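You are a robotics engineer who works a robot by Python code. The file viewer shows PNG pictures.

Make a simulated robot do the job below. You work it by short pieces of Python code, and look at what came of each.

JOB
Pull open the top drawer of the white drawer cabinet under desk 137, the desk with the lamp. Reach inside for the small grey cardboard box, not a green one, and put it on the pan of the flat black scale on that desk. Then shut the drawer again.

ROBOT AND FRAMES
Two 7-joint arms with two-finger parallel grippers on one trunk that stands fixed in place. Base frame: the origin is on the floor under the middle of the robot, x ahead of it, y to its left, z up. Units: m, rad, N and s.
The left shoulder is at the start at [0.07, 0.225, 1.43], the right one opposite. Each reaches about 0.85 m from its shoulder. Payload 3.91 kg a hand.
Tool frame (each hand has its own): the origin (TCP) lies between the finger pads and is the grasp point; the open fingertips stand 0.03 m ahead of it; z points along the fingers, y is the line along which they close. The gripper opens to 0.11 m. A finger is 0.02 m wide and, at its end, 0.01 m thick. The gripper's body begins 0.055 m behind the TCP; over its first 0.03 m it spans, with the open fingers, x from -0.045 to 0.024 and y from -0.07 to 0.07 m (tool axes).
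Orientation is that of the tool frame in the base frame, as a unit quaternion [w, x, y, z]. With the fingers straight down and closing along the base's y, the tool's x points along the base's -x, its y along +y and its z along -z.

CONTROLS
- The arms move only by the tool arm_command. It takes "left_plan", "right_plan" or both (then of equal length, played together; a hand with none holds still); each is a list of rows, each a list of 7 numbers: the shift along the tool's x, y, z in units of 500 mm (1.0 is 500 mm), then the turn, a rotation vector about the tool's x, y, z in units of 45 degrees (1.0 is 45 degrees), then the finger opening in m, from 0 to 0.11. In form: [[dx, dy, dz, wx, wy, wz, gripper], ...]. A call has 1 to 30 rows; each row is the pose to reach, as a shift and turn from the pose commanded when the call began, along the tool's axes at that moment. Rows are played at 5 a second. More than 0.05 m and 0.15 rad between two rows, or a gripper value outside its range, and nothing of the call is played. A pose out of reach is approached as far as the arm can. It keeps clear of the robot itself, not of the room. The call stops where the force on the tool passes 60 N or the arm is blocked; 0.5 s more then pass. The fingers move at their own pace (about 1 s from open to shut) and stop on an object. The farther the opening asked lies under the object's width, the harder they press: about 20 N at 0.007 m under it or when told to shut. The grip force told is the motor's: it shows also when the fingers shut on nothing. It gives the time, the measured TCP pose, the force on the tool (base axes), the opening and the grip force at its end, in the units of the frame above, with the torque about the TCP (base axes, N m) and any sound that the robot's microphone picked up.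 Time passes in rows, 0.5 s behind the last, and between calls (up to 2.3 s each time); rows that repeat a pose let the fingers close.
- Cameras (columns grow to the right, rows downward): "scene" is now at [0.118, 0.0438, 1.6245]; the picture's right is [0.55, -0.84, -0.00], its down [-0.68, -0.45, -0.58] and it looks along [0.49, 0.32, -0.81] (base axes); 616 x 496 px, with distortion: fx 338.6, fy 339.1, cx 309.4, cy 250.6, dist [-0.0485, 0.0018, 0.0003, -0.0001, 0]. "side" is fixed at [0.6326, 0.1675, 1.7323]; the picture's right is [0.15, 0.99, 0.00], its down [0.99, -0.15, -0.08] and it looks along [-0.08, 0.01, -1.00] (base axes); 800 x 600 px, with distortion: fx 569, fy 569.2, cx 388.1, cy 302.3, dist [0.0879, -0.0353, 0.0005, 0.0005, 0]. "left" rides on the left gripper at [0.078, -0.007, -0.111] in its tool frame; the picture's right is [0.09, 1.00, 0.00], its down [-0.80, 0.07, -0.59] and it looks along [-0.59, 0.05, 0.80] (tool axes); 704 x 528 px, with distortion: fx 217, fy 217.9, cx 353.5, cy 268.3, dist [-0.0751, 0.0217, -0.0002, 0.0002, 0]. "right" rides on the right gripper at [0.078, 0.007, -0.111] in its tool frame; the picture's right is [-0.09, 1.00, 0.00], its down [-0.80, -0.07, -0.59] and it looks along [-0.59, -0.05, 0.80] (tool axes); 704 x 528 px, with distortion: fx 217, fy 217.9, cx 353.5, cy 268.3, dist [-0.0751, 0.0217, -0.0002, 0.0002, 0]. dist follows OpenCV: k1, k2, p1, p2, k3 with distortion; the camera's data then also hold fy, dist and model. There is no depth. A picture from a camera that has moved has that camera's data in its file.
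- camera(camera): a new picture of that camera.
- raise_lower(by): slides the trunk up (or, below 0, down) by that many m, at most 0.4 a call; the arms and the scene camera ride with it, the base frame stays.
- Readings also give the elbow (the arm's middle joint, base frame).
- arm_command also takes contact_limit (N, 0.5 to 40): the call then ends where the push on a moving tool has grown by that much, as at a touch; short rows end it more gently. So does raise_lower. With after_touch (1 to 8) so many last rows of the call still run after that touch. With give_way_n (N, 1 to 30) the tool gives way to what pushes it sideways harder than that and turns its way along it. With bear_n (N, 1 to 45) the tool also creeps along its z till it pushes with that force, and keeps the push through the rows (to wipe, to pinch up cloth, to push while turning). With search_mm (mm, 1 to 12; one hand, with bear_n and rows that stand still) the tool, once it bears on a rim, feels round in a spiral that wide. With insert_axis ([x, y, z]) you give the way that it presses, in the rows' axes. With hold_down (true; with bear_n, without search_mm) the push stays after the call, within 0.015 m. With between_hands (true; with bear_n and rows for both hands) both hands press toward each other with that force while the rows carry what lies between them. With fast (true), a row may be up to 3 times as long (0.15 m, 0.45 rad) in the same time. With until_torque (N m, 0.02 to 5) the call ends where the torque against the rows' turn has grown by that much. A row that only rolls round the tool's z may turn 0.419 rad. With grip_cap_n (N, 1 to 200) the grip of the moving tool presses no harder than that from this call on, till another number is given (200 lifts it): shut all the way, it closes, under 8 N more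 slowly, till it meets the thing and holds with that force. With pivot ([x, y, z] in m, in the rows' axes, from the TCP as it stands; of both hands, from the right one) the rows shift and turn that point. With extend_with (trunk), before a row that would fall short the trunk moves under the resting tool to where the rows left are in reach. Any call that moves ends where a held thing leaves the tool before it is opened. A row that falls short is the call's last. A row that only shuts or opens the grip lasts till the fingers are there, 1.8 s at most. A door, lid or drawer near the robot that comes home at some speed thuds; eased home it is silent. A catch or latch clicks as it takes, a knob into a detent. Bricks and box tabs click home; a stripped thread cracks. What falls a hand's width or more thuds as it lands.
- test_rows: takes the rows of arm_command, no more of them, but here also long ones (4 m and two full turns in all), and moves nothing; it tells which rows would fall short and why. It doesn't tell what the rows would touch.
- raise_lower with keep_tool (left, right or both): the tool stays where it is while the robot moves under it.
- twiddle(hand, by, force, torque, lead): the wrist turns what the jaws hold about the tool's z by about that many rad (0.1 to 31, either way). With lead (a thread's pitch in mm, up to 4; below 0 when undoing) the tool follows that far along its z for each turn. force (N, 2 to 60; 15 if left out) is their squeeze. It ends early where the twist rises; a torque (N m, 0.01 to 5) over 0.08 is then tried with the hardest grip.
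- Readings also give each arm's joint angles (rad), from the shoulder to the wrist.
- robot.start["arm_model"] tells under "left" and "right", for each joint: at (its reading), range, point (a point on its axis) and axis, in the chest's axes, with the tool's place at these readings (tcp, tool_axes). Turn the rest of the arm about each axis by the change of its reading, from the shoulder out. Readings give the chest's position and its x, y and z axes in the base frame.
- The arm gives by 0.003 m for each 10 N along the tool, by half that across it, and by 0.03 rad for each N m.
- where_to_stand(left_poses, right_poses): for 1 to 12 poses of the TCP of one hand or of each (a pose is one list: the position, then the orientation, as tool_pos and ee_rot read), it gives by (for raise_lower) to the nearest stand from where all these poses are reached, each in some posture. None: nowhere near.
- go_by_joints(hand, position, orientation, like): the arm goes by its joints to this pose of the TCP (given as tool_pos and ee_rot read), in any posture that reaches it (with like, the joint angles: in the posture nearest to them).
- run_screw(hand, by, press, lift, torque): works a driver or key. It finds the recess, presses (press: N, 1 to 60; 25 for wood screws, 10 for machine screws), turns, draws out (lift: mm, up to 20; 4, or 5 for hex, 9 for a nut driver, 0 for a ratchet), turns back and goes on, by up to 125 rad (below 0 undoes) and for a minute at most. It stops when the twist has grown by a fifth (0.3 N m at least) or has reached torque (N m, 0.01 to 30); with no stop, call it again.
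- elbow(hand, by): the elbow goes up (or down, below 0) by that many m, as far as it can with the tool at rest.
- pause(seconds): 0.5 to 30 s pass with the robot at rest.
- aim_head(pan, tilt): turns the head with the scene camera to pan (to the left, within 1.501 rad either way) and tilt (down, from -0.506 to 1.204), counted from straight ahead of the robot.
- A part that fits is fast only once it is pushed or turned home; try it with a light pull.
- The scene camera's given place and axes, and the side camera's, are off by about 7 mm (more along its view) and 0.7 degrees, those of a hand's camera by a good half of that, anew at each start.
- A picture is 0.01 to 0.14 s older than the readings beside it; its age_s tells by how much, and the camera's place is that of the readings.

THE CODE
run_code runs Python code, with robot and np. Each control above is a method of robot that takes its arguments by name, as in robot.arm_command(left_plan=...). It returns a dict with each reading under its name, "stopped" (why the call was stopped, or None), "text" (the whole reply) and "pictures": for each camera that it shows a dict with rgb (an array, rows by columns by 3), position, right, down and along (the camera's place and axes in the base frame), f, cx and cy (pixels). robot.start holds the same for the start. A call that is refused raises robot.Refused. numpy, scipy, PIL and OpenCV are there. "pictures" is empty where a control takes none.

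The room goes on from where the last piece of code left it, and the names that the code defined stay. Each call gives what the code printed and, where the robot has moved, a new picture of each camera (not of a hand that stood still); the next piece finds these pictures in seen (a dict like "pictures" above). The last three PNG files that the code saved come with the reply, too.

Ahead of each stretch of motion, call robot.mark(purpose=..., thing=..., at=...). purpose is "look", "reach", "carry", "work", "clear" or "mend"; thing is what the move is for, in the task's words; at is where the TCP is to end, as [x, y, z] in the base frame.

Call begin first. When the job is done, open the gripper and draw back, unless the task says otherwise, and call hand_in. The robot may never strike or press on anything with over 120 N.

Request:
begin()

```text
The code runs in /workdir/runs/start0.
time_s: 0.0
left_tool_pos: [0.2387, 0.1941, 1.0087]
left_ee_rot: [-0.001, 0.0, 1.0, 0.0]
left_ft_force: [-0.4, 0.7, 0.2]
left_torque: [0.01, -0.02, -0.05]
left_finger_gap: 0.1101
left_gripper_force: 0.1
left_joint angles: [-0.702, 0.279, -0.278, 2.379, 0.389, -1.637, 0.002]
left_elbow: [-0.1009, 0.3002, 1.1952]
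right_tool_pos: [0.4428, -0.0123, 0.9505]
right_ee_rot: [-0.001, 0.001, 1.0, 0.0]
right_ft_force: [-0.5, 0.2, 0.4]
right_torque: [0.03, 0.03, 0.02]
right_finger_gap: 0.1099
right_gripper_force: 0.0
right_joint angles: [0.136, -0.079, -0.511, 1.484, -0.007, -1.641, 0.524]
right_elbow: [0.1287, -0.1927, 1.1372]
trunk travel left (down, up): [-0.925, 0.015]
chest position: [0.0028, 0.0021, 1.4303]
chest axes: [[1.0, -0.0002, -0.0019], [0.0002, 1.0, -0.0008], [0.0019, 0.0008, 1.0]]
head pan, tilt: [0.579, 0.949]
at 0 s; pictures: scene, right, left, side
```

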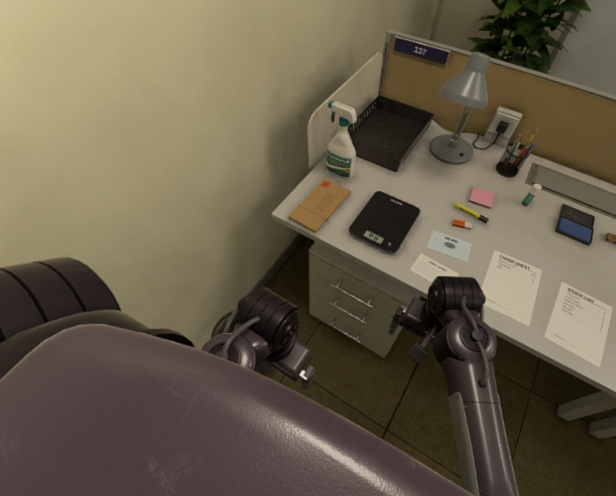

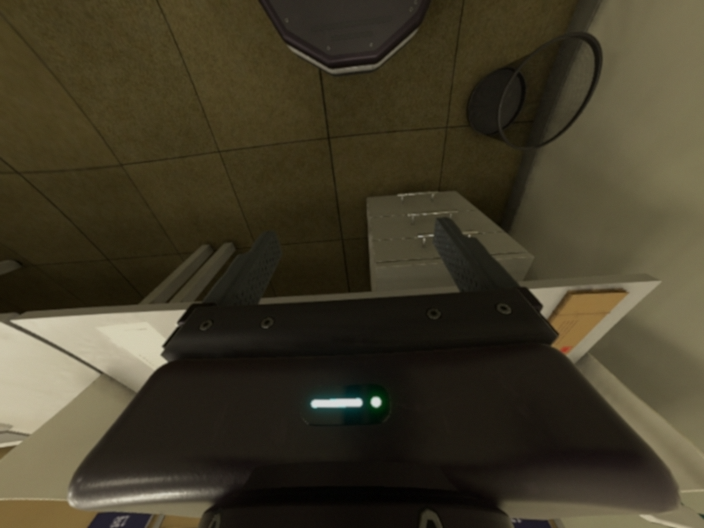

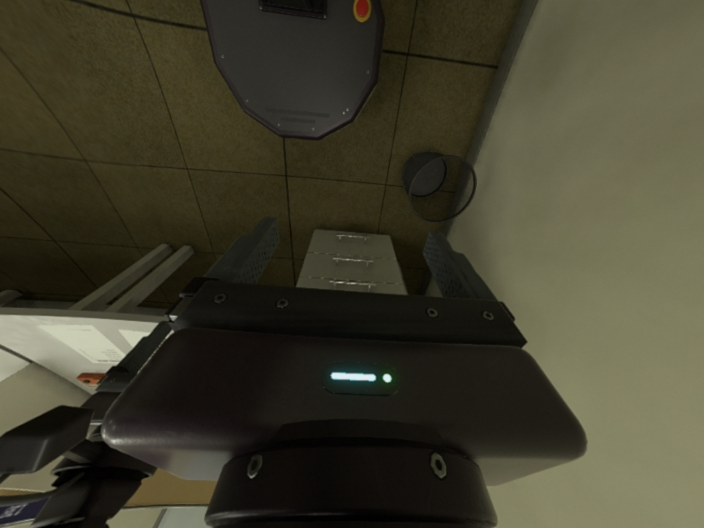

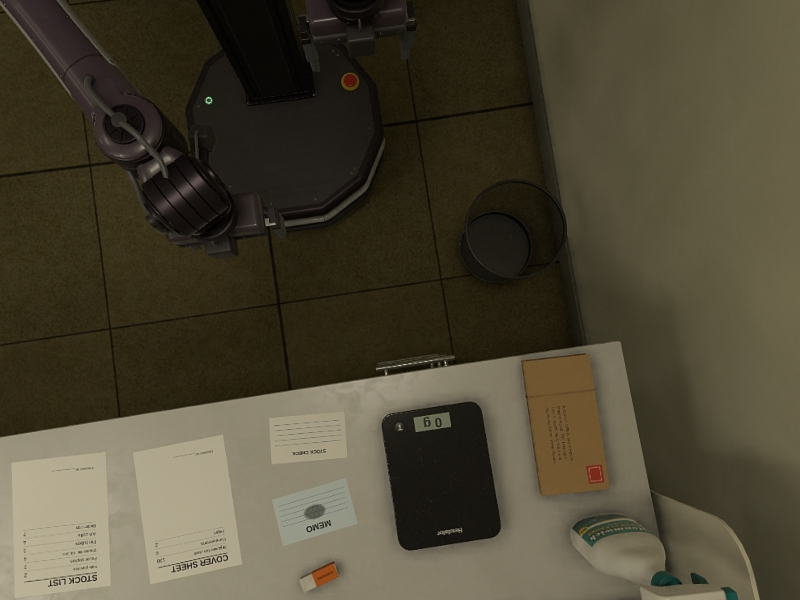

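```python
import numpy as np, cv2, json
from PIL import Image
S=robot.start
print(S.keys())
for k,p in S['pictures'].items():
    print(k,{a:b for a,b in p.items() if a!='rgb'})
    Image.fromarray(p['rgb']).save(f's_{k}.png')
print(S['arm_model'])
def crop(p,x0,y0,x1,y1,s,name,gain=1):
    im=np.clip(p['rgb'][y0:y1,x0:x1].astype(float)*gain,0,255).astype(np.uint8)
    im=cv2.resize(im,None,fx=s,fy=s,interpolation=cv2.INTER_CUBIC)
    Image.fromarray(im).save(name)
P=S['pictures']
crop(P['scene'],260,160,460,380,5,'a.png',1.3)
crop(P['side'],340,320,540,570,4,'b.png',1.5)
crop(P['right'],350,170,550,310,5,'c.png',1.8)
```

```text
dict_keys(['stopped', 'text', 'time_s', 'left_tool_pos', 'left_ee_rot', 'left_ft_force', 'left_torque', 'left_finger_gap', 'left_gripper_force', 'left_joint angles', 'left_elbow', 'right_tool_pos', 'right_ee_rot', 'right_ft_force', 'right_torque', 'right_finger_gap', 'right_gripper_force', 'right_joint angles', 'right_elbow', 'trunk travel left (down, up)', 'chest position', 'chest axes', 'head pan, tilt', 'pictures', 'arm_model'])
scene {'position': array([0.118 , 0.0438, 1.6245]), 'right': array([ 5.475e-01, -8.368e-01, -3.000e-04]), 'down': array([-0.6811, -0.4454, -0.5811]), 'along': array([ 0.4861,  0.3184, -0.8138]), 'f': 338.6, 'cx': 309.4, 'cy': 250.6, 'fy': 339.1, 'dist': array([-0.0485,  0.0018,  0.0003, -0.0001,  0.    ]), 'model': 'radial', 'age_s': 0.034}
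right {'position': array([ 0.3654, -0.0047,  1.0632]), 'right': array([8.850e-02, 9.961e-01, 3.000e-04]), 'down': array([ 0.8015, -0.0713,  0.5936]), 'along': array([ 0.5914, -0.0523, -0.8047]), 'f': 217.0, 'cx': 353.5, 'cy': 268.3, 'fy': 217.9, 'dist': array([-0.0751,  0.0217, -0.0002,  0.0002,  0.    ]), 'model': 'radial', 'age_s': 0.019}
left {'position': array([0.1586, 0.1865, 1.1205]), 'right': array([-8.730e-02,  9.962e-01, -8.000e-04]), 'down': array([0.8014, 0.0706, 0.5939]), 'along': array([ 0.5917,  0.0513, -0.8046]), 'f': 217.0, 'cx': 353.5, 'cy': 268.3, 'fy': 217.9, 'dist': array([-0.0751,  0.0217, -0.0002,  0.0002,  0.    ]), 'model': 'radial', 'age_s': 0.031}
side {'position': array([0.6326, 0.1675, 1.7323]), 'right': array([0.1513, 0.9885, 0.    ]), 'down': array([ 0.9853, -0.1509, -0.0801]), 'along': array([-0.0792,  0.0121, -0.9968]), 'f': 569.0, 'cx': 388.1, 'cy': 302.3, 'fy': 569.2, 'dist': array([ 0.0879, -0.0353,  0.0005,  0.0005,  0.    ]), 'model': 'radial', 'age_s': 0.035}
{'left': {'at': [-0.70232, 0.27943, -0.27768, 2.37958, 0.38921, -1.63712, 0.00209], 'range': [[-1.15192, 2.96706], [-0.40143, 2.56563], [-2.56563, 2.56563], [0.03491, 2.51327], [-1.46608, 1.46608], [-2.00713, 2.00713], [-3.00197, 3.00197]], 'point': [[0.0673, 0.1538, 0.0004], [0.0673, 0.2238, 0.0005], [0.0115, 0.2487, -0.0656], [-0.1048, 0.3015, -0.2335], [0.1594, 0.1928, -0.2353], [0.2342, 0.1926, -0.2301], [0.2343, 0.1926, -0.2851]], 'axis': [[0.0, -1.0, -0.0008], [0.7646, 0.0005, -0.6445], [0.6195, -0.2765, 0.7347], [-0.3806, -0.9243, -0.0269], [-0.069, -0.0006, 0.9976], [-0.0022, -1.0, -0.0008], [-0.0027, -0.0008, 1.0]], 'slides': [False, False, False, False, False, False, False], 'tcp': [0.2347, 0.1928, -0.4201], 'tool_axes': [[-1.0, 0.0002, -0.0027], [0.0002, 1.0, 0.0008],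 [0.0027, 0.0008, -1.0]]}, 'right': {'at': [0.13683, -0.07854, -0.51138, 1.48301, -0.00733, -1.63974, 0.5243], 'range': [[-1.15192, 2.96706], [-0.40143, 2.56563], [-2.56563, 2.56563], [0.03491, 2.51327], [-1.46608, 1.46608], [-2.00713, 2.00713], [-3.00197, 3.00197]], 'point': [[0.0673, -0.1562, 0.0002], [0.0673, -0.2262, 0.0001], [0.0797, -0.219, -0.0887], [0.1258, -0.1926, -0.2929], [0.3742, -0.0515, -0.2924], [0.4389, -0.014, -0.287], [0.4391, -0.0139, -0.342]], 'axis': [[0.0, -1.0, -0.0008], [-0.9904, 0.0001, -0.1382], [0.1378, 0.0793, -0.9873], [0.4942, -0.8694, -0.0008], [0.0619, 0.0362, -0.9974], [0.5005, -0.8657, -0.0003], [0.0022, 0.0016, -1.0]], 'slides': [False, False, False, False, False, False, False], 'tcp': [0.4394, -0.0137, -0.477], 'tool_axes': [[-1.0, 0.0001, -0.0022], [0.0001, 1.0, 0.0016], [0.0022, 0.0016, -1.0]]}}
at 0 s; pictures: a.png, b.png, c.png
```

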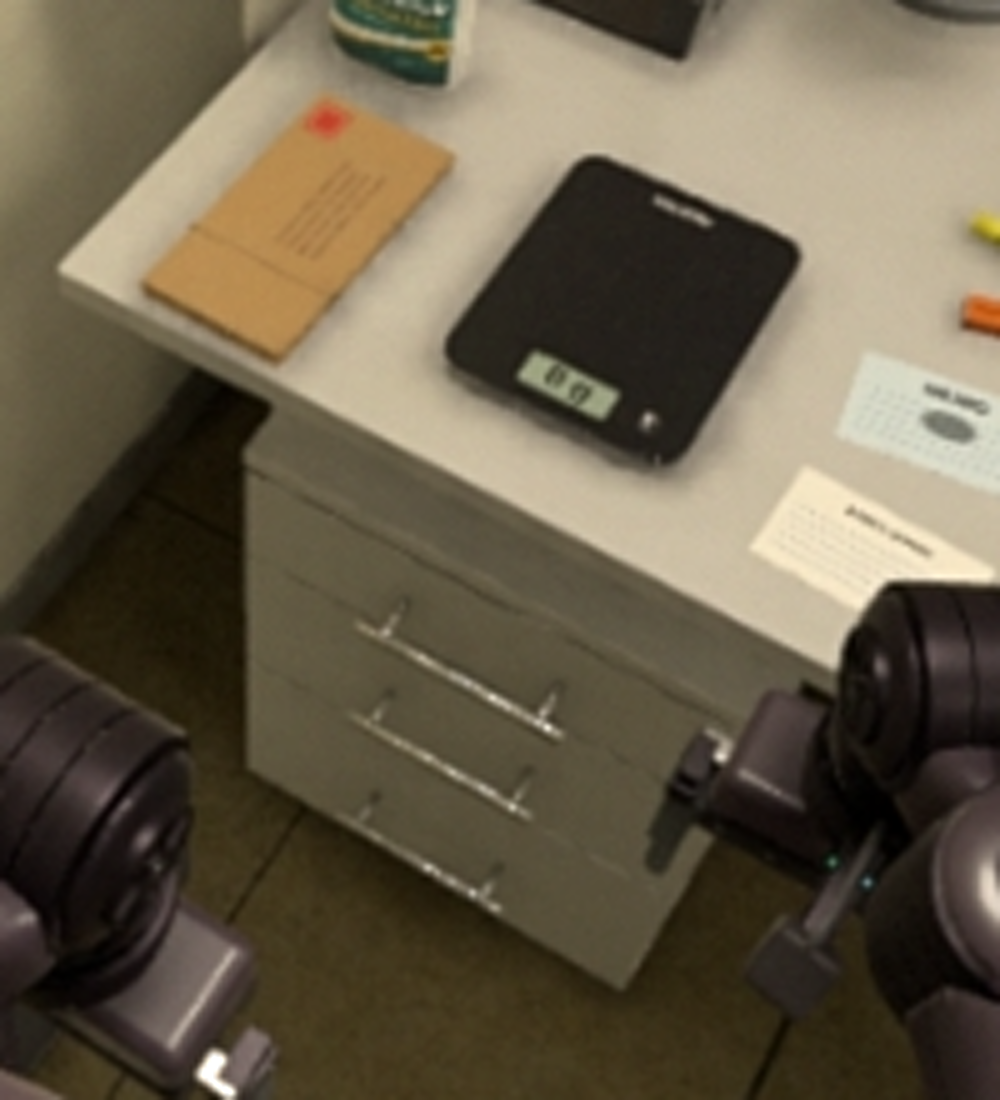

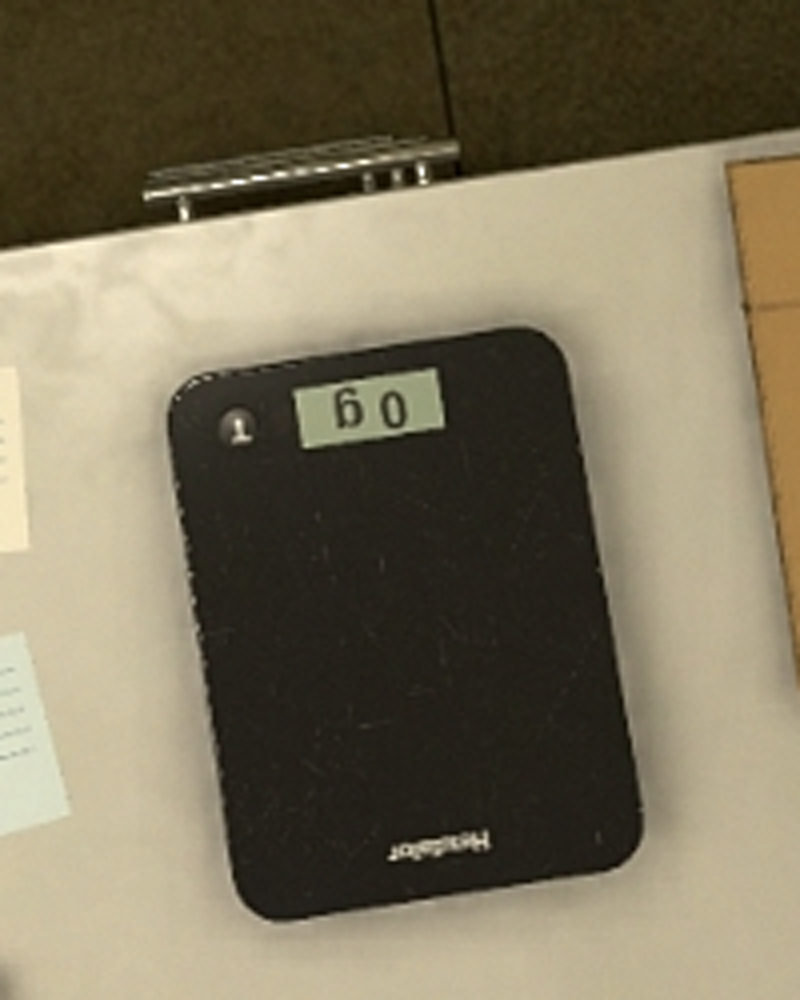

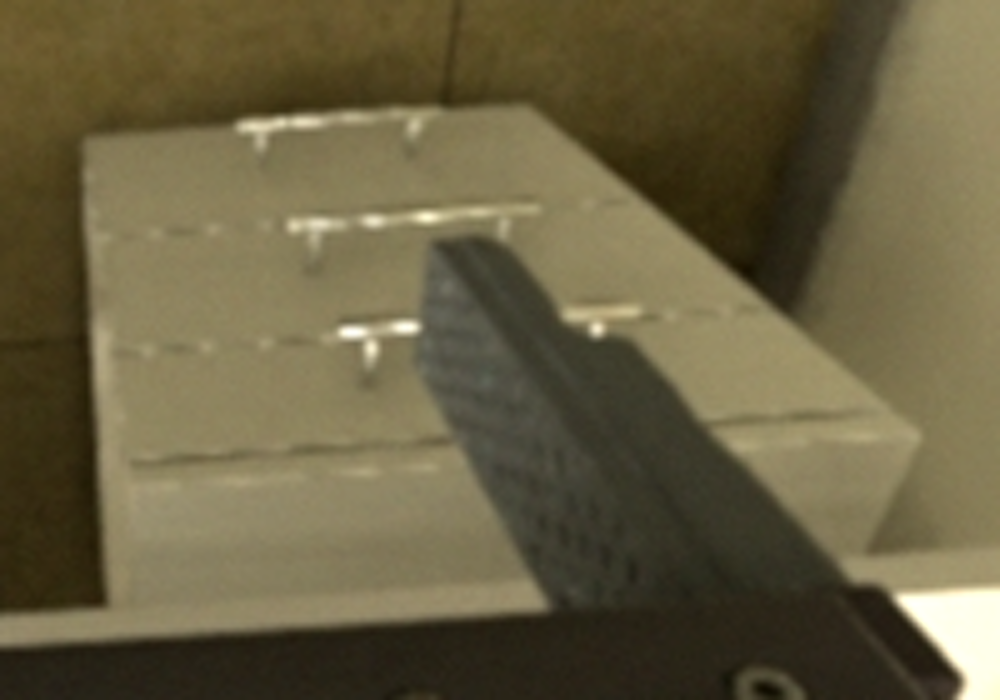

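```python
def ray(p,u,v):
    K=np.array([[p['f'],0,p['cx']],[0,p.get('fy',p['f']),p['cy']],[0,0,1.]])
    xy=cv2.undistortPointsIter(np.array([[[u,v]]],float),K,np.array(p['dist'],float),None,None,(3,100,1e-9))[0,0]
    d=np.array(p['right'])*xy[0]+np.array(p['down'])*xy[1]+np.array(p['along'])
    return np.array(p['position'],float),d/np.linalg.norm(d)
def proj(p,X):
    X=np.atleast_2d(X)-np.array(p['position'])
    c=np.stack([X@p['right'],X@p['down'],X@p['along']],1)
    K=np.array([[p['f'],0,p['cx']],[0,p.get('fy',p['f']),p['cy']],[0,0,1.]])
    return cv2.projectPoints(c,np.zeros(3),np.zeros(3),K,np.array(p['dist'],float))[0][:,0]
def tri(*rs):
    A=np.zeros((3,3));b=np.zeros(3)
    for o,d in rs:
        M=np.eye(3)-np.outer(d,d);A+=M;b+=M@o
    X=np.linalg.solve(A,b)
    return X.round(4),[round(float(np.linalg.norm(np.cross(X-o,d))),4) for o,d in rs]
def onz(r,z):
    o,d=r;return (o+d*(z-o[2])/d[2]).round(4)
def onx(r,x):
    o,d=r;return (o+d*(x-o[0])/d[0]).round(4)
def cr(p,x0,y0,s): return lambda u,v: ray(p,x0+(u+.5)/s-.5,y0+(v+.5)/s-.5)
sc=cr(P['scene'],260,160,5);sd=cr(P['side'],340,320,4);rr=cr(P['right'],350,170,5)
print('handle R end',tri(sc(563,737),sd(145,196),rr(336,333)))
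print('handle L end',tri(sc(357,622),sd(459,149),rr(641,311)))
print('desk corner',tri(sc(60,268),ray(P['side'],620,341),ray(P['right'],660,281)))
print('cab top L',tri(sc(245,455),rr(921,433)))
print('cab bot R',tri(sc(623,990),rr(84,138)))
print('cab bot L',tri(sc(247,768),rr(528,103)))
print('display',tri(sc(537,348),sd(438,367)),tri(sc(620,390),sd(294,388)),tri(sc(603,422),sd(303,449)),tri(sc(517,378),sd(445,427)))
print('stamp',tri(sc(326,120),ray(P['side'],596,473)))
print('logo',tri(sc(683,210),sd(440,846)))
print('memo',tri(sc(948,425),ray(P['side'],313,511)))
crop(P['left'],280,210,430,310,6,'a.png',1.8)
```

```text
handle R end (array([0.6695, 0.1425, 0.5426]), [0.0121, 0.0067, 0.0118])
handle L end (array([0.6688, 0.309 , 0.5448]), [0.0129, 0.0088, 0.0124])
desk corner (array([0.678 , 0.5605, 0.7664]), [0.0124, 0.0077, 0.0094])
cab top L (array([0.7178, 0.4469, 0.6016]), [0.0085, 0.0085])
cab bot R (array([0.5964, 0.0242, 0.3882]), [0.01, 0.01])
cab bot L (array([0.7049, 0.4349, 0.0836]), [0.0141, 0.0141])
display (array([0.7416, 0.2467, 0.8463]), [0.0014, 0.0014]) (array([0.7412, 0.1914, 0.8452]), [0.0018, 0.0018]) (array([0.7741, 0.1983, 0.7697]), [0.0073, 0.0073]) (array([0.7733, 0.2586, 0.7726]), [0.0083, 0.0083])
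stamp (array([0.8704, 0.4654, 0.8113]), [0.0069, 0.0069])
logo (array([0.9223, 0.2239, 0.8177]), [0.0054, 0.0054])
memo (array([0.8658, 0.0164, 0.7993]), [0.0049, 0.0049])
at 0 s; pictures: a.png
```

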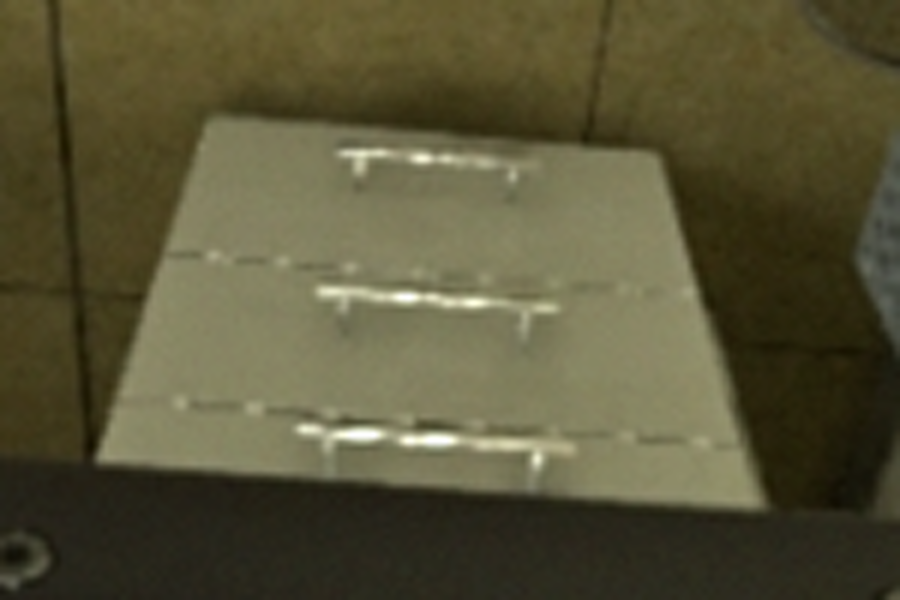

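```python
ll=cr(P['left'],280,210,6)
print('handle R end',tri(sc(563,737),sd(145,196),rr(336,333),ll(296,429)))
print('handle L end',tri(sc(357,622),sd(459,149),rr(641,311),ll(577,449)))
print('handle R end',tri(sd(145,196),rr(336,333),ll(296,429)))
print('handle L end',tri(sd(459,149),rr(641,311),ll(577,449)))
for k,pts in {'side':[(417,121),(441,278),(281,303),(110,328),(90,165)],'right':[(329,137),(220,151),(447,126),(124,163),(344,238)],'left':[(287,176),(386,184),(408,53),(191,169),(292,258)]}.items():
    print(k,[onz(ray(P[k],*q),0)[:2] for q in pts])
print(onz(sc(623,990),0),onz(rr(84,138),0),onz(ll(210,116),0))
print(onz(sc(247,768),0),onz(rr(528,103),0),onz(ll(660,152),0))
crop(P['scene'],280,280,616,496,3,'a.png',2.8)
crop(P['right'],100,90,500,290,3,'b.png',2.2)
crop(P['left'],70,20,470,290,3,'c.png',2.5)
```

```text
handle R end (array([0.6723, 0.1435, 0.5255]), [0.0172, 0.0081, 0.007, 0.0096])
handle L end (array([0.6709, 0.3126, 0.529 ]), [0.0175, 0.0103, 0.0082, 0.01])
handle R end (array([0.6688, 0.1415, 0.5193]), [0.0067, 0.0065, 0.0027])
handle L end (array([0.6668, 0.3107, 0.524 ]), [0.0093, 0.0079, 0.0037])
side [array([-0.0501,  0.3628]), array([0.4457, 0.3599]), array([ 0.4477, -0.1342]), array([ 0.4451, -0.6451]), array([-0.0565, -0.6445])]
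right [array([ 0.4428, -0.117 ]), array([ 0.4435, -0.6142]), array([0.4411, 0.3852]), array([ 0.4396, -1.097 ]), array([ 0.9356, -0.1078])]
left [array([ 0.4467, -0.1205]), array([0.4444, 0.3752]), array([-0.0546,  0.3769]), array([ 0.4436, -0.6027]), array([ 0.9371, -0.1313])]
[0.7549 0.0286 0.    ] [0.7196 0.0281 0.    ] [0.7259 0.0133 0.    ]
[0.752  0.4618 0.    ] [0.7185 0.4655 0.    ] [0.7262 0.445  0.    ]
at 0 s; pictures: a.png, b.png, c.png
```

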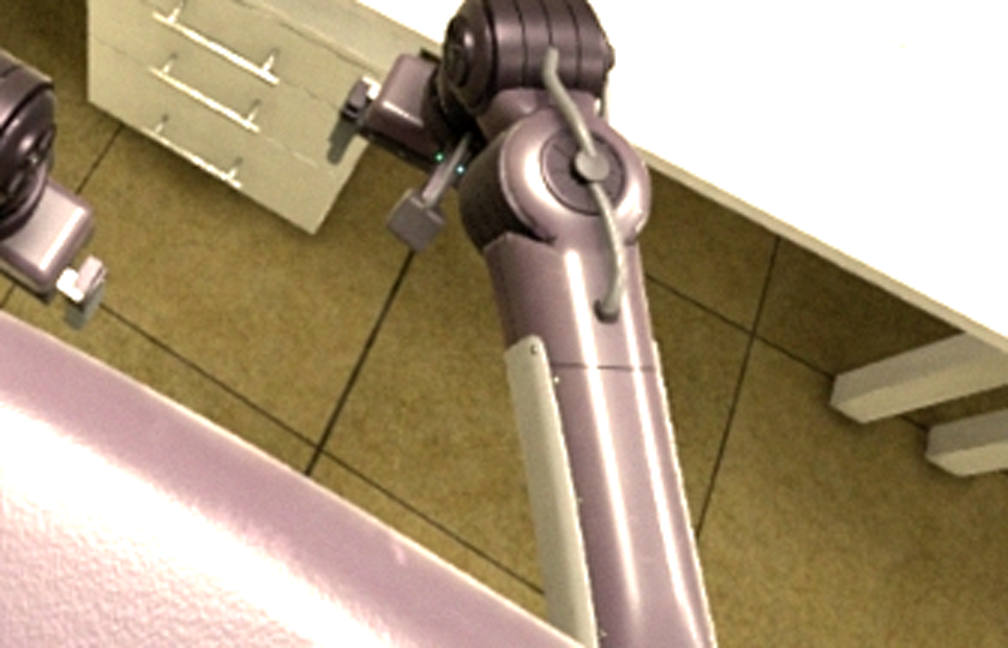

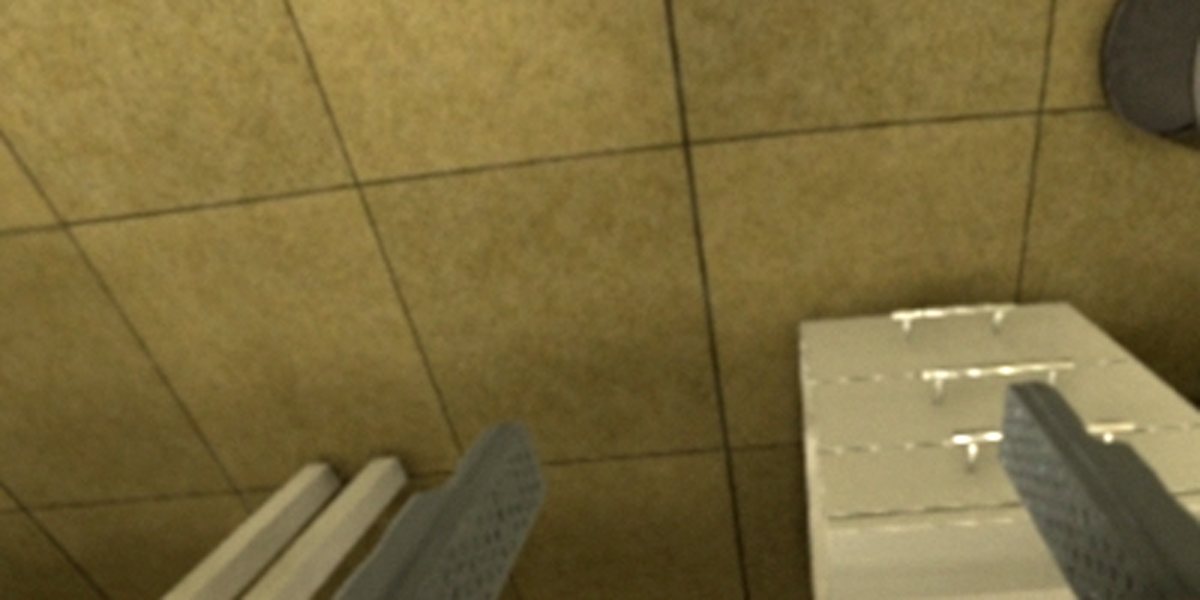

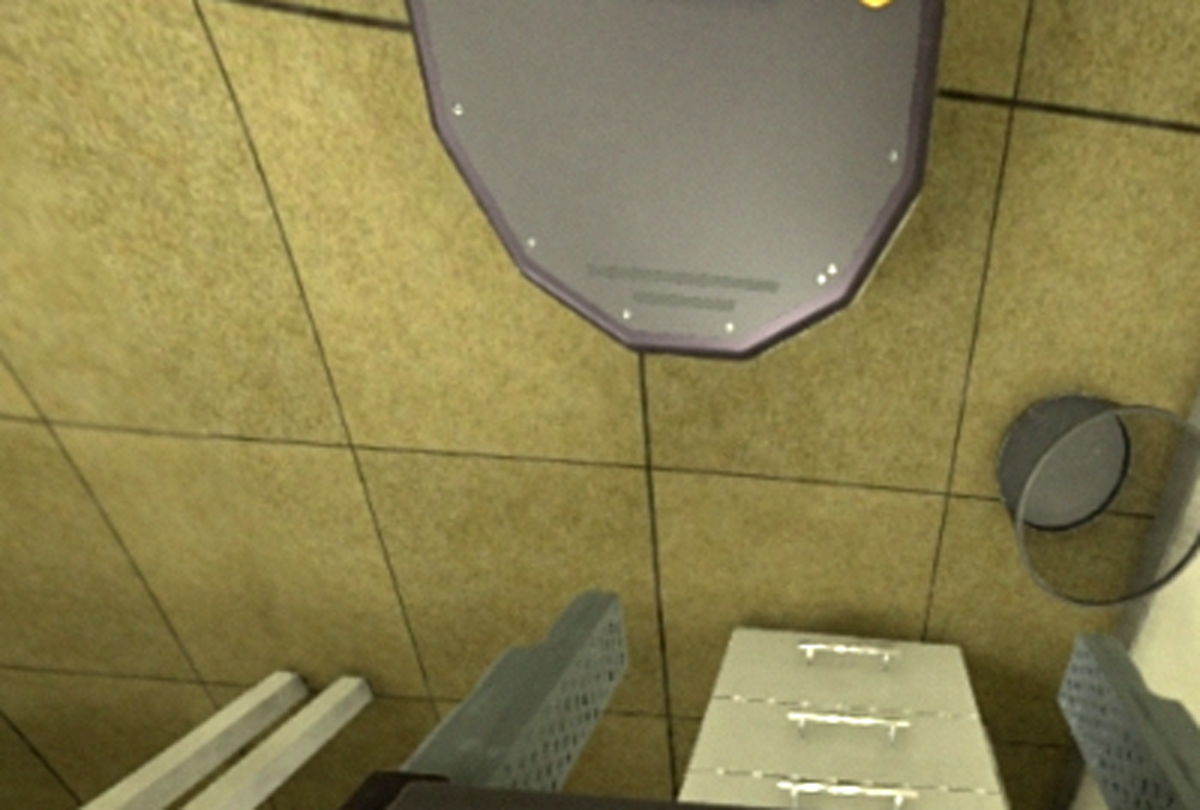

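```python
from scipy.optimize import least_squares
from scipy.spatial.transform import Rotation as Rot, Slerp
def px(x0,y0,s): return lambda u,v:(x0+(u+.5)/s-.5,y0+(v+.5)/s-.5)
a=px(260,160,5);b=px(340,320,4);c=px(350,170,5);d=px(280,210,6);a2=px(280,280,3);c2=px(100,90,3);d2=px(70,20,3)
pts={
'hR':dict(scene=a(563,737),side=b(145,196),right=c(336,333),left=d(296,429)),
'hL':dict(scene=a(357,622),side=b(459,149),right=c(641,311),left=d(577,449)),
'h2R':dict(scene=a(531,816),right=c(288,225),left=d(315,291)),
'h2L':dict(scene=a(350,714),right=c(541,209),left=d(559,308)),
'h3R':dict(scene=a(503,910),right=c(236,127),left=d(335,153)),
'desk':dict(scene=a(60,268),side=(620.5,341),right=(660,281)),
'cabTL':dict(scene=a(245,455),right=c(921,433)),
'cabBR':dict(scene=a(623,990),right=c(84,138),left=d(210,116)),
'cabBL':dict(scene=a(247,768),right=c(528,103),left=d(660,152)),
'd1':dict(scene=a(537,348),side=b(445,427)),
'd2':dict(scene=a(620,390),side=b(303,449)),
'd3':dict(scene=a(603,422),side=b(294,388)),
'd4':dict(scene=a(517,378),side=b(438,367)),
'stamp':dict(scene=a(326,120),side=(596,473)),
'logo':dict(scene=a(683,210),side=b(440,846)),
'memo':dict(scene=a(948,425),side=(313,511)),
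}
tiles={(0,0):dict(scene=a2(320,449),side=(281,303),right=c2(687,144),left=d2(649,467)),
(0,1):dict(side=(441,278),right=c2(1040,112),left=d2(949,494)),
(0,-1):dict(side=(110,328),right=c2(358,185),left=d2(351,445)),
(0,-2):dict(right=c2(65,226),left=d2(47,422)),
(-1,1):dict(side=(417,121),left=d2(1015,103)),
(-1,-1):dict(side=(90,165)),
(1,0):dict(right=c2(727,449),left=d2(668,715)),
(1,-1):dict(scene=a2(753,334),left=d2(431,698))}
cams=['scene','side','right','left']
def adj(p,e):
    q=dict(p);R=Rot.from_rotvec(e[3:]).as_matrix()
    q['position']=np.array(p['position'])+e[:3]
    for k in('right','down','along'):q[k]=R@np.array(p[k])
    return q
names=list(pts)
X0=np.array([tri(*[ray(P[k],*uv) for k,uv in pts[n].items()])[0] for n in names])
def res(x):
    E=x[:24].reshape(4,6);g=x[24:28];X=x[28:].reshape(-1,3)
    Q={k:adj(P[k],E[i]) for i,k in enumerate(cams)};r=[]
    for i,k in enumerate(cams):
        s=1 if i<2 else .55
        r+=list(E[i,:3]/(.005*s))+list(E[i,3:]/(.008*s))
    for n,Xn in zip(names,X):
        for k,uv in pts[n].items(): r+=list((proj(Q[k],Xn)[0]-uv)/.5)
    for (i,j),o in tiles.items():
        T=np.array([g[0]+g[3]*(i*np.cos(g[2])-j*np.sin(g[2])),g[1]+g[3]*(i*np.sin(g[2])+j*np.cos(g[2])),0])
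        for k,uv in o.items(): r+=list((proj(Q[k],T)[0]-uv)/(.8 if k=='side' else .5))
    r.append((g[3]-.5)/.005)
    return np.array(r)
sol=least_squares(res,np.r_[np.zeros(24),.445,-.12,0,.5,X0.ravel()],loss='soft_l1')
np.set_printoptions(precision=4,suppress=True)
print(sol.cost,sol.x[:24].reshape(4,6),sol.x[24:28])
for n,X in zip(names,sol.x[28:].reshape(-1,3)):print(n,X)
E=dict(zip(cams,sol.x[:24].reshape(4,6)))
# errors in camera axes
def axes(p): return np.stack([p['right'],p['down'],p['along']],1)
EC={k:np.r_[axes(P[k]).T@E[k][:3],axes(P[k]).T@E[k][3:]] for k in cams}
def fix(k,p):
    A=axes(p);return adj(p,np.r_[A@EC[k][:3],A@EC[k][3:]])
Q={k:fix(k,P[k]) for k in cams}
print('bin', tri(ray(Q['side'],516,226),ray(Q['right'],551,90),ray(Q['left'],443,188)))
print('wall',onz(ray(Q['side'],560,260),0),onz(ray(Q['side'],525,60),0))
print('base front',tri(ray(Q['right'],352,69),ray(Q['left'],301,138)))
```

```text
19.0773773556266 [[-0.0027 -0.0004 -0.0016 -0.0037  0.0145 -0.0035]
 [-0.0014 -0.0012 -0.0012  0.0089 -0.0004  0.0018]
 [ 0.0009 -0.0012 -0.0016 -0.0049 -0.0021 -0.0016]
 [ 0.0003  0.0019  0.004  -0.0024 -0.001   0.0038]] [ 0.4475 -0.1259 -0.0007  0.5002]
hR [0.6706 0.1442 0.5185]
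hL [0.6702 0.3145 0.5199]
h2R [0.666  0.1446 0.3771]
h2L [0.6663 0.3129 0.3766]
h3R [0.6659 0.1425 0.1739]
desk [0.6777 0.5672 0.7525]
cabTL [0.7038 0.4339 0.6057]
cabBR [0.7078 0.0204 0.0443]
cabBL [0.7063 0.438  0.0441]
d1 [0.7738 0.2578 0.776 ]
d2 [0.7742 0.1988 0.7735]
d3 [0.7501 0.1989 0.7677]
d4 [0.7502 0.2594 0.7696]
stamp [0.8818 0.4802 0.7694]
logo [0.9364 0.2292 0.7735]
memo [0.8765 0.013  0.7562]
bin (array([0.3637, 0.5504, 0.2923]), [0.0088, 0.0099, 0.0036])
wall [0.4442 0.741  0.    ] [-0.1899  0.7365  0.    ]
base front (array([ 0.2551, -0.0039,  0.2004]), [0.0006, 0.0006])
at 0 s; pictures: none, as the robot has not moved
```

```python
AM=S['arm_model']
def fk(h,q,cz,full=False):
    m=AM[h];R=np.eye(3);t=np.zeros(3);ps=[]
    for i in range(7):
        p=np.array(m['point'][i]);ax=np.array(m['axis'][i]);ps.append(R@p+t)
        Ri=Rot.from_rotvec(ax/np.linalg.norm(ax)*(q[i]-m['at'][i])).as_matrix()
        t=R@(p-Ri@p)+t;R=R@Ri
    o=np.array([.003,.002,cz])
    if full:return np.array(ps)+o
    return R@np.array(m['tcp'])+t+o,R@np.array(m['tool_axes']).T
def ik(h,p,R,cz,q0,w=.01):
    rg=np.array(AM[h]['range'])
    def f(q):
        a,B=fk(h,q,cz);return np.r_[a-p,.2*Rot.from_matrix(B@R.T).as_rotvec(),w*(q-q0)]
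    s=least_squares(f,np.clip(q0,rg[:,0]+1e-3,rg[:,1]-1e-3),bounds=(rg[:,0],rg[:,1]))
    return s.x,np.linalg.norm(s.fun[:6])
def ori(down_deg,roll_deg=0,yaw_deg=0):
    # roll 0: camera under/behind; 180: camera on top
    a=np.radians(down_deg);z=np.array([np.cos(a),0,-np.sin(a)]);y=np.array([0,1.,0]);x=np.cross(y,z)
    return Rot.from_euler('z',yaw_deg,degrees=True).as_matrix()@np.stack([x,y,z],1)@Rot.from_euler('z',roll_deg,degrees=True).as_matrix()
def quat(R): q=Rot.from_matrix(R).as_quat();return [float(q[3]),*map(float,q[:3])]
def mat(q): return Rot.from_quat([*q[1:],q[0]]).as_matrix()
def pose(p,R): return [*map(float,p),*quat(R)]
for dn in (15,25,35):
  for rl in (90,-90):
    r=robot.where_to_stand(left_poses=[pose([x,.229,.52],ori(dn,rl)) for x in (.665,.5,.33)])
    print(dn,rl,r['text'])
for dn in (35,40,45,50,55,60):
    r=robot.where_to_stand(left_poses=[pose([.85,.229,.80],ori(dn,180))])
    print('scale',dn,r['text'])
q0=np.array(S['left_joint angles'])
for sg in (1,-1):
    for cz in (1.03,.95):
        for x in (.665,.35):
            q,e=ik('left',np.array([x,.229,.52]),ori(25,90*sg),cz,np.array([0,.4,-.3,1.5,0,-.5,1.5*sg]));print(sg,cz,x,q,round(e,4),fk('left',q,cz,1)[3])
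        q,e=ik('left',np.array([.58,.229,.49]),ori(45,180),cz,np.array([0,.4,-.3,1.5,0,-.5,2.9*sg]));print('pick',q,round(e,4),fk('left',q,cz,1)[3])
        q,e=ik('left',np.array([.85,.229,.8]),ori(42,180),cz,np.array([1.2,.1,-.3,.5,0,-.5,2.9*sg]));print('place',q,round(e,4),fk('left',q,cz,1)[3])
```

```text
15 90 by: -0.6
15 -90 by: -0.6
25 90 by: -0.5
25 -90 by: -0.5
35 90 by: -0.5
35 -90 by: -0.5
scale 35 by: -0.5
scale 40 by: None
scale 45 by: None
scale 50 by: None
scale 55 by: None
scale 60 by: None
1 1.03 0.665 [ 0.6445  0.4998 -1.4043  0.9353  0.424  -0.3358 -0.3015] 0.0013 [0.2372 0.3524 0.8148]
1 1.03 0.35 [-0.3473  0.774  -0.9669  1.7321  0.9121 -0.1621 -0.915 ] 0.0019 [0.0045 0.4239 0.8141]
pick [ 0.0403 -0.0899  0.1151  1.2882 -0.0131 -0.5406  3.002 ] 0.0005 [0.1028 0.2015 0.7326]
place [ 1.1198 -0.0326  0.0921  0.533   0.0828 -0.8114  3.002 ] 0.0004 [0.3491 0.218  0.9182]
1 0.95 0.665 [ 0.6151  0.6764 -1.2266  1.2976  0.3191 -0.4875 -0.4263] 0.0014 [0.218  0.3991 0.7541]
1 0.95 0.35 [-0.5139  0.8867 -0.8054  2.0536  0.8967 -0.2593 -1.0475] 0.0024 [-0.016   0.4493  0.7688]
pick [-0.0112 -0.0983  0.0878  1.568   0.0105 -0.7678  3.002 ] 0.0006 [0.0875 0.1984 0.6515]
place [ 1.1873 -0.0332  0.0716  0.6352  0.1007 -0.9815  3.002 ] 0.0005 [0.356  0.2174 0.8573]
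-1 1.03 0.665 [ 0.9036  0.4955 -1.9457  0.928   0.443  -0.4969 -3.002 ] 0.0016 [0.2803 0.3522 0.8563]
-1 1.03 0.35 [ 1.0336  0.7228 -2.5656  1.7577  0.8916 -1.0014 -3.002 ] 0.0743 [0.2614 0.4162 0.8976]
pick [ 0.0662  0.2346 -0.2757  1.2883  0.0115 -0.5397 -2.7872] 0.0002 [0.1094 0.2905 0.7395]
place [ 1.1332  0.0777 -0.1784  0.5205 -0.1792 -0.7932 -2.8636] 0.0003 [0.35   0.2457 0.922 ]
-1 0.95 0.665 [ 1.1099  0.681  -2.0002  1.292   0.3491 -0.633  -3.002 ] 0.0022 [0.2858 0.4006 0.8347]
-1 0.95 0.35 [ 1.3445  0.8978 -2.5656  2.1456  0.5608 -1.185  -3.002 ] 0.0841 [0.2572 0.4536 0.8907]
pick [ 0.0147  0.2726 -0.2203  1.5678 -0.0507 -0.7604 -2.7593] 0.0003 [0.0946 0.3026 0.6608]
place [ 1.1999  0.0772 -0.1326  0.6218 -0.2094 -0.9644 -2.8709] 0.0005 [0.3566 0.2464 0.861 ]
at 0 s; pictures: scene, side
```

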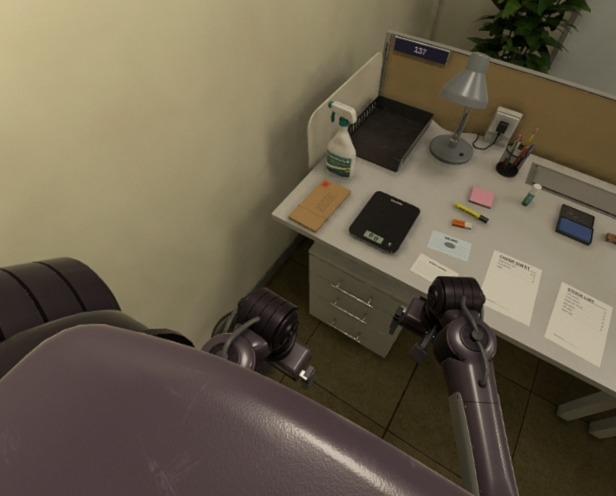

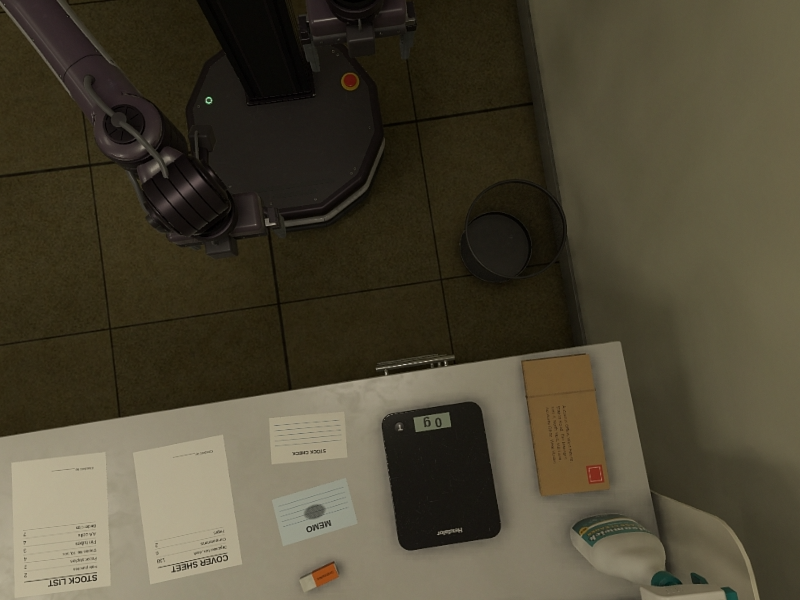

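```python
cur={h:(np.array(S[h+'_tool_pos']),mat(S[h+'_ee_rot'])) for h in('left','right')}
def row(h,p,R,g):
    p0,R0=cur[h]
    return [*map(float,R0.T@(np.array(p)-p0)/.5),*map(float,Rot.from_matrix(R0.T@R).as_rotvec()/(np.pi/4)),float(g)]
for x in (.82,.835,.85):
  for dn in (40,45,50,55,60):
    dz=.47
    r=robot.test_rows(left_plan=[row('left',[.5,.229,.6+dz],ori(40,90),.05),row('left',[.6,.229,.8+dz],ori(dn,175),.05),row('left',[x,.229,.8+dz],ori(dn,180),.05)])
    print(x,dn,r['text'][:330])
```

```text
0.82 40 every row is in reach
0.82 45 every row is in reach
0.82 50 every row is in reach
0.82 55 every row is in reach
0.82 60 left hand would fall short: row 3 (row 3: joint 3 at its end (1 is at the shoulder); short by 0.012 m and 0.0 rad; another posture of the arm reaches the last pose; with extend_with the robot looks for a place from which the rows are in reach)
0.835 40 every row is in reach
0.835 45 every row is in reach
0.835 50 every row is in reach
0.835 55 every row is in reach
0.835 60 left hand would fall short: row 3 (row 3: joint 3 at its end (1 is at the shoulder); short by 0.026 m and 0.017 rad; no clear posture reaches the last pose from here; it does with the tool turned by [0.0, -0.524, 0.0] rad about the base axes; with extend_with the robot looks for a place from which the rows are in reach)
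0.85 40 every row is in reach
0.85 45 every row is in reach
0.85 50 every row is in reach
0.85 55 left hand would fall short: row 3 (row 3: joint 7 at its end (1 is at the shoulder); short by 0.009 m and 0.0 rad; no clear posture reaches the last pose from here; it does with the tool turned by [0.0, -0.524, 0.0] rad about the base axes; with extend_with the robot looks for a place from which the rows are in reach)
0.85 60 left hand would fall short: row 3 (row 3: joint 3 at its end (1 is at the shoulder); short by 0.042 m and 0.017 rad; no clear posture reaches the last pose from here; with extend_with the robot looks for a place from which the rows are in reach)
at 0 s; pictures: scene, side
```

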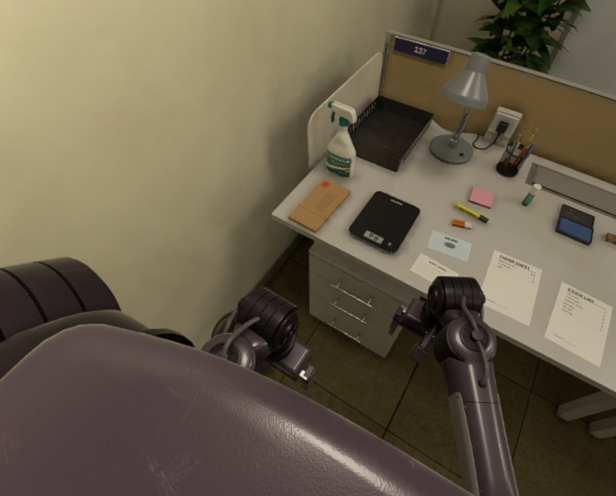

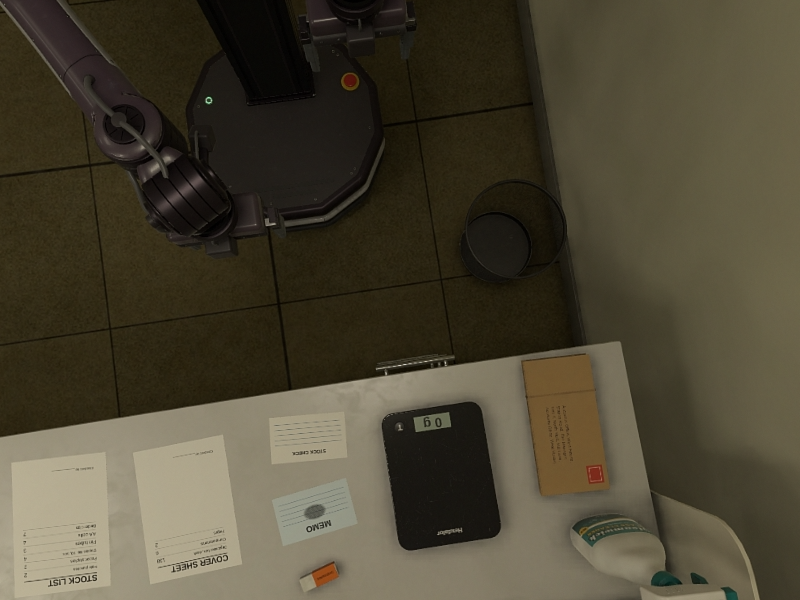

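```python
last=S
def upd(r):
    global last;last=r
    for h in('left','right'):
        if h+'_tool_pos' in r: cur[h]=(np.array(r[h+'_tool_pos']),mat(r[h+'_ee_rot']))
    print(r['text']);return r
def ease(n):
    t=np.arange(1,n+1)/n;return .5*t+.5*(3*t*t-2*t**3)
def line(h,p,R,g,n,g0=None):
    p0,R0=cur[h];rv=Rot.from_matrix(R0.T@R).as_rotvec()
    return [row(h,p0+s*(np.array(p)-p0),R0@Rot.from_rotvec(s*rv).as_matrix(),g if g0 is None else g0+(g-g0)*s) for s in ease(n)]
def steps(rows):
    A=np.vstack([np.zeros(7),rows]);r=Rot.from_rotvec(A[:,3:6]*np.pi/4)
    return np.linalg.norm(np.diff(A[:,:3],axis=0),axis=1).max()*.5,(r[:-1].inv()*r[1:]).magnitude().max()
for dn in (20,25,30):
    RH=ori(dn,90);H=np.array([.669,.229,.52]);up=np.array([0,0,.4])
    rows=line('left',H-.09*RH[:,2]+up,RH,.05,18)+[row('left',[x,.229,.92],RH,.05) for x in(.665,.6,.55,.5,.45,.4,.35,.3,.27)]
    print(dn,steps(rows[:18]),robot.test_rows(left_plan=rows)['text'])
print(robot.test_rows(right_plan=line('right',[.27,-.23,1.0],cur['right'][1],.11,18))['text'])
```

```text
20 (np.float64(0.024403380569077364), np.float64(0.13210534744462168)) every row is in reach
25 (np.float64(0.02453076350818735), np.float64(0.12916658080442608)) every row is in reach
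30 (np.float64(0.02471440586300051), np.float64(0.1263796532547743)) every row is in reach
right hand would fall short: row 15, 16, 17, 18 (row 15: the arm would meet the robot's body; short by 0.007 m and 0.0 rad; another posture of the arm reaches the last pose; with extend_with the robot looks for a place from which the rows are in reach)
at 0 s; pictures: scene, side
```

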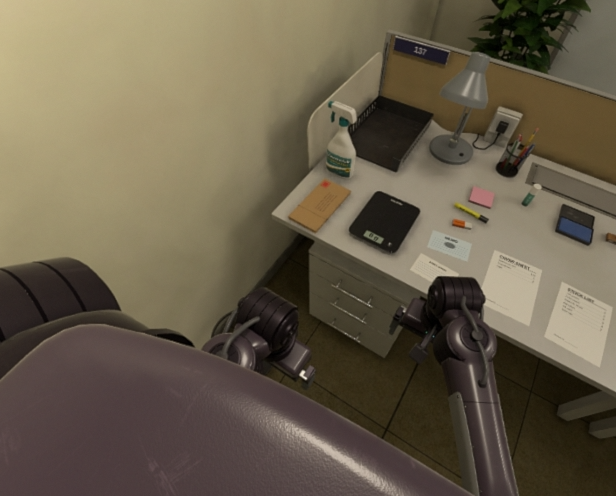

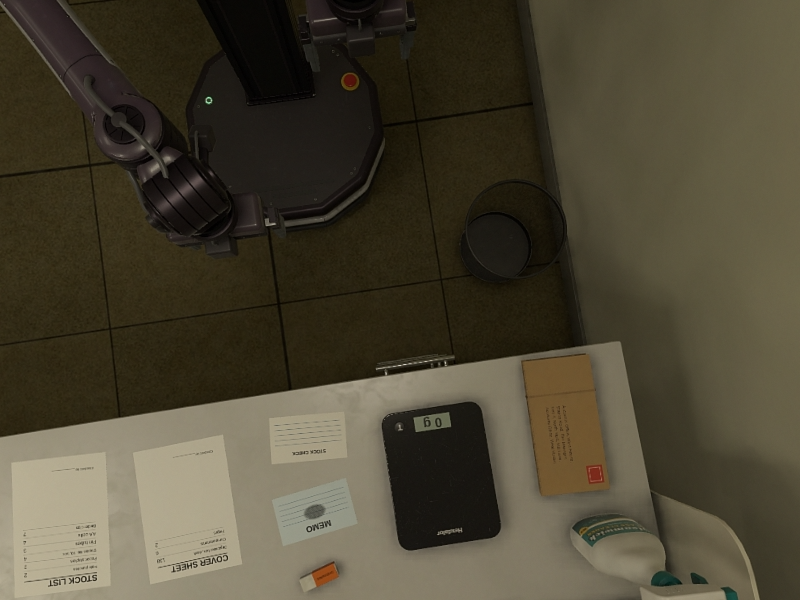

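```python
RH=ori(20,90);pre=H-.085*RH[:,2]
robot.mark(purpose='reach',thing='handle of the top drawer',at=[float(v) for v in pre])
upd(robot.raise_lower(by=-.4))
L=line('left',pre,RH,.05,18,g0=.11);Rr=line('right',[.38,-.22,cur['right'][0][2]+.02],cur['right'][1],.11,18)
t=robot.test_rows(left_plan=L,right_plan=Rr)['text'];print(t)
if t.startswith('every'):
    upd(robot.arm_command(left_plan=L,right_plan=Rr))
```

```text
time_s: 5.3
left_tool_pos: [0.2392, 0.1943, 0.6097]
left_ee_rot: [-0.001, 0.0, 1.0, 0.0]
left_ft_force: [0.5, -0.2, 0.3]
left_torque: [0.0, -0.01, 0.0]
left_finger_gap: 0.1101
left_gripper_force: 0.0
left_joint angles: [-0.7, 0.279, -0.276, 2.382, 0.384, -1.642, 0.005]
left_elbow: [-0.1017, 0.3017, 0.7954]
right_tool_pos: [0.4423, -0.0123, 0.5523]
right_ee_rot: [-0.001, 0.001, 1.0, 0.0]
right_ft_force: [-0.1, 0.6, -0.3]
right_torque: [-0.01, 0.0, 0.0]
right_finger_gap: 0.1099
right_gripper_force: 0.0
right_joint angles: [0.14, -0.079, -0.513, 1.482, 0.002, -1.642, 0.517]
right_elbow: [0.1279, -0.1926, 0.7348]
trunk travel left (down, up): [-0.525, 0.415]
chest position: [0.002, 0.0, 1.0304]
chest axes: [[1.0, 0.0, -0.0019], [0.0, 1.0, -0.0008], [0.0019, 0.0008, 1.0]]
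head pan, tilt: [0.579, 0.949]
right hand would fall short: row 18 (row 18: the arm would meet the robot's body; short by 0.007 m and 0.0 rad; another posture of the arm reaches the last pose; with extend_with the robot looks for a place from which the rows are in reach)
at 5 s; pictures: scene, right, left, side
```

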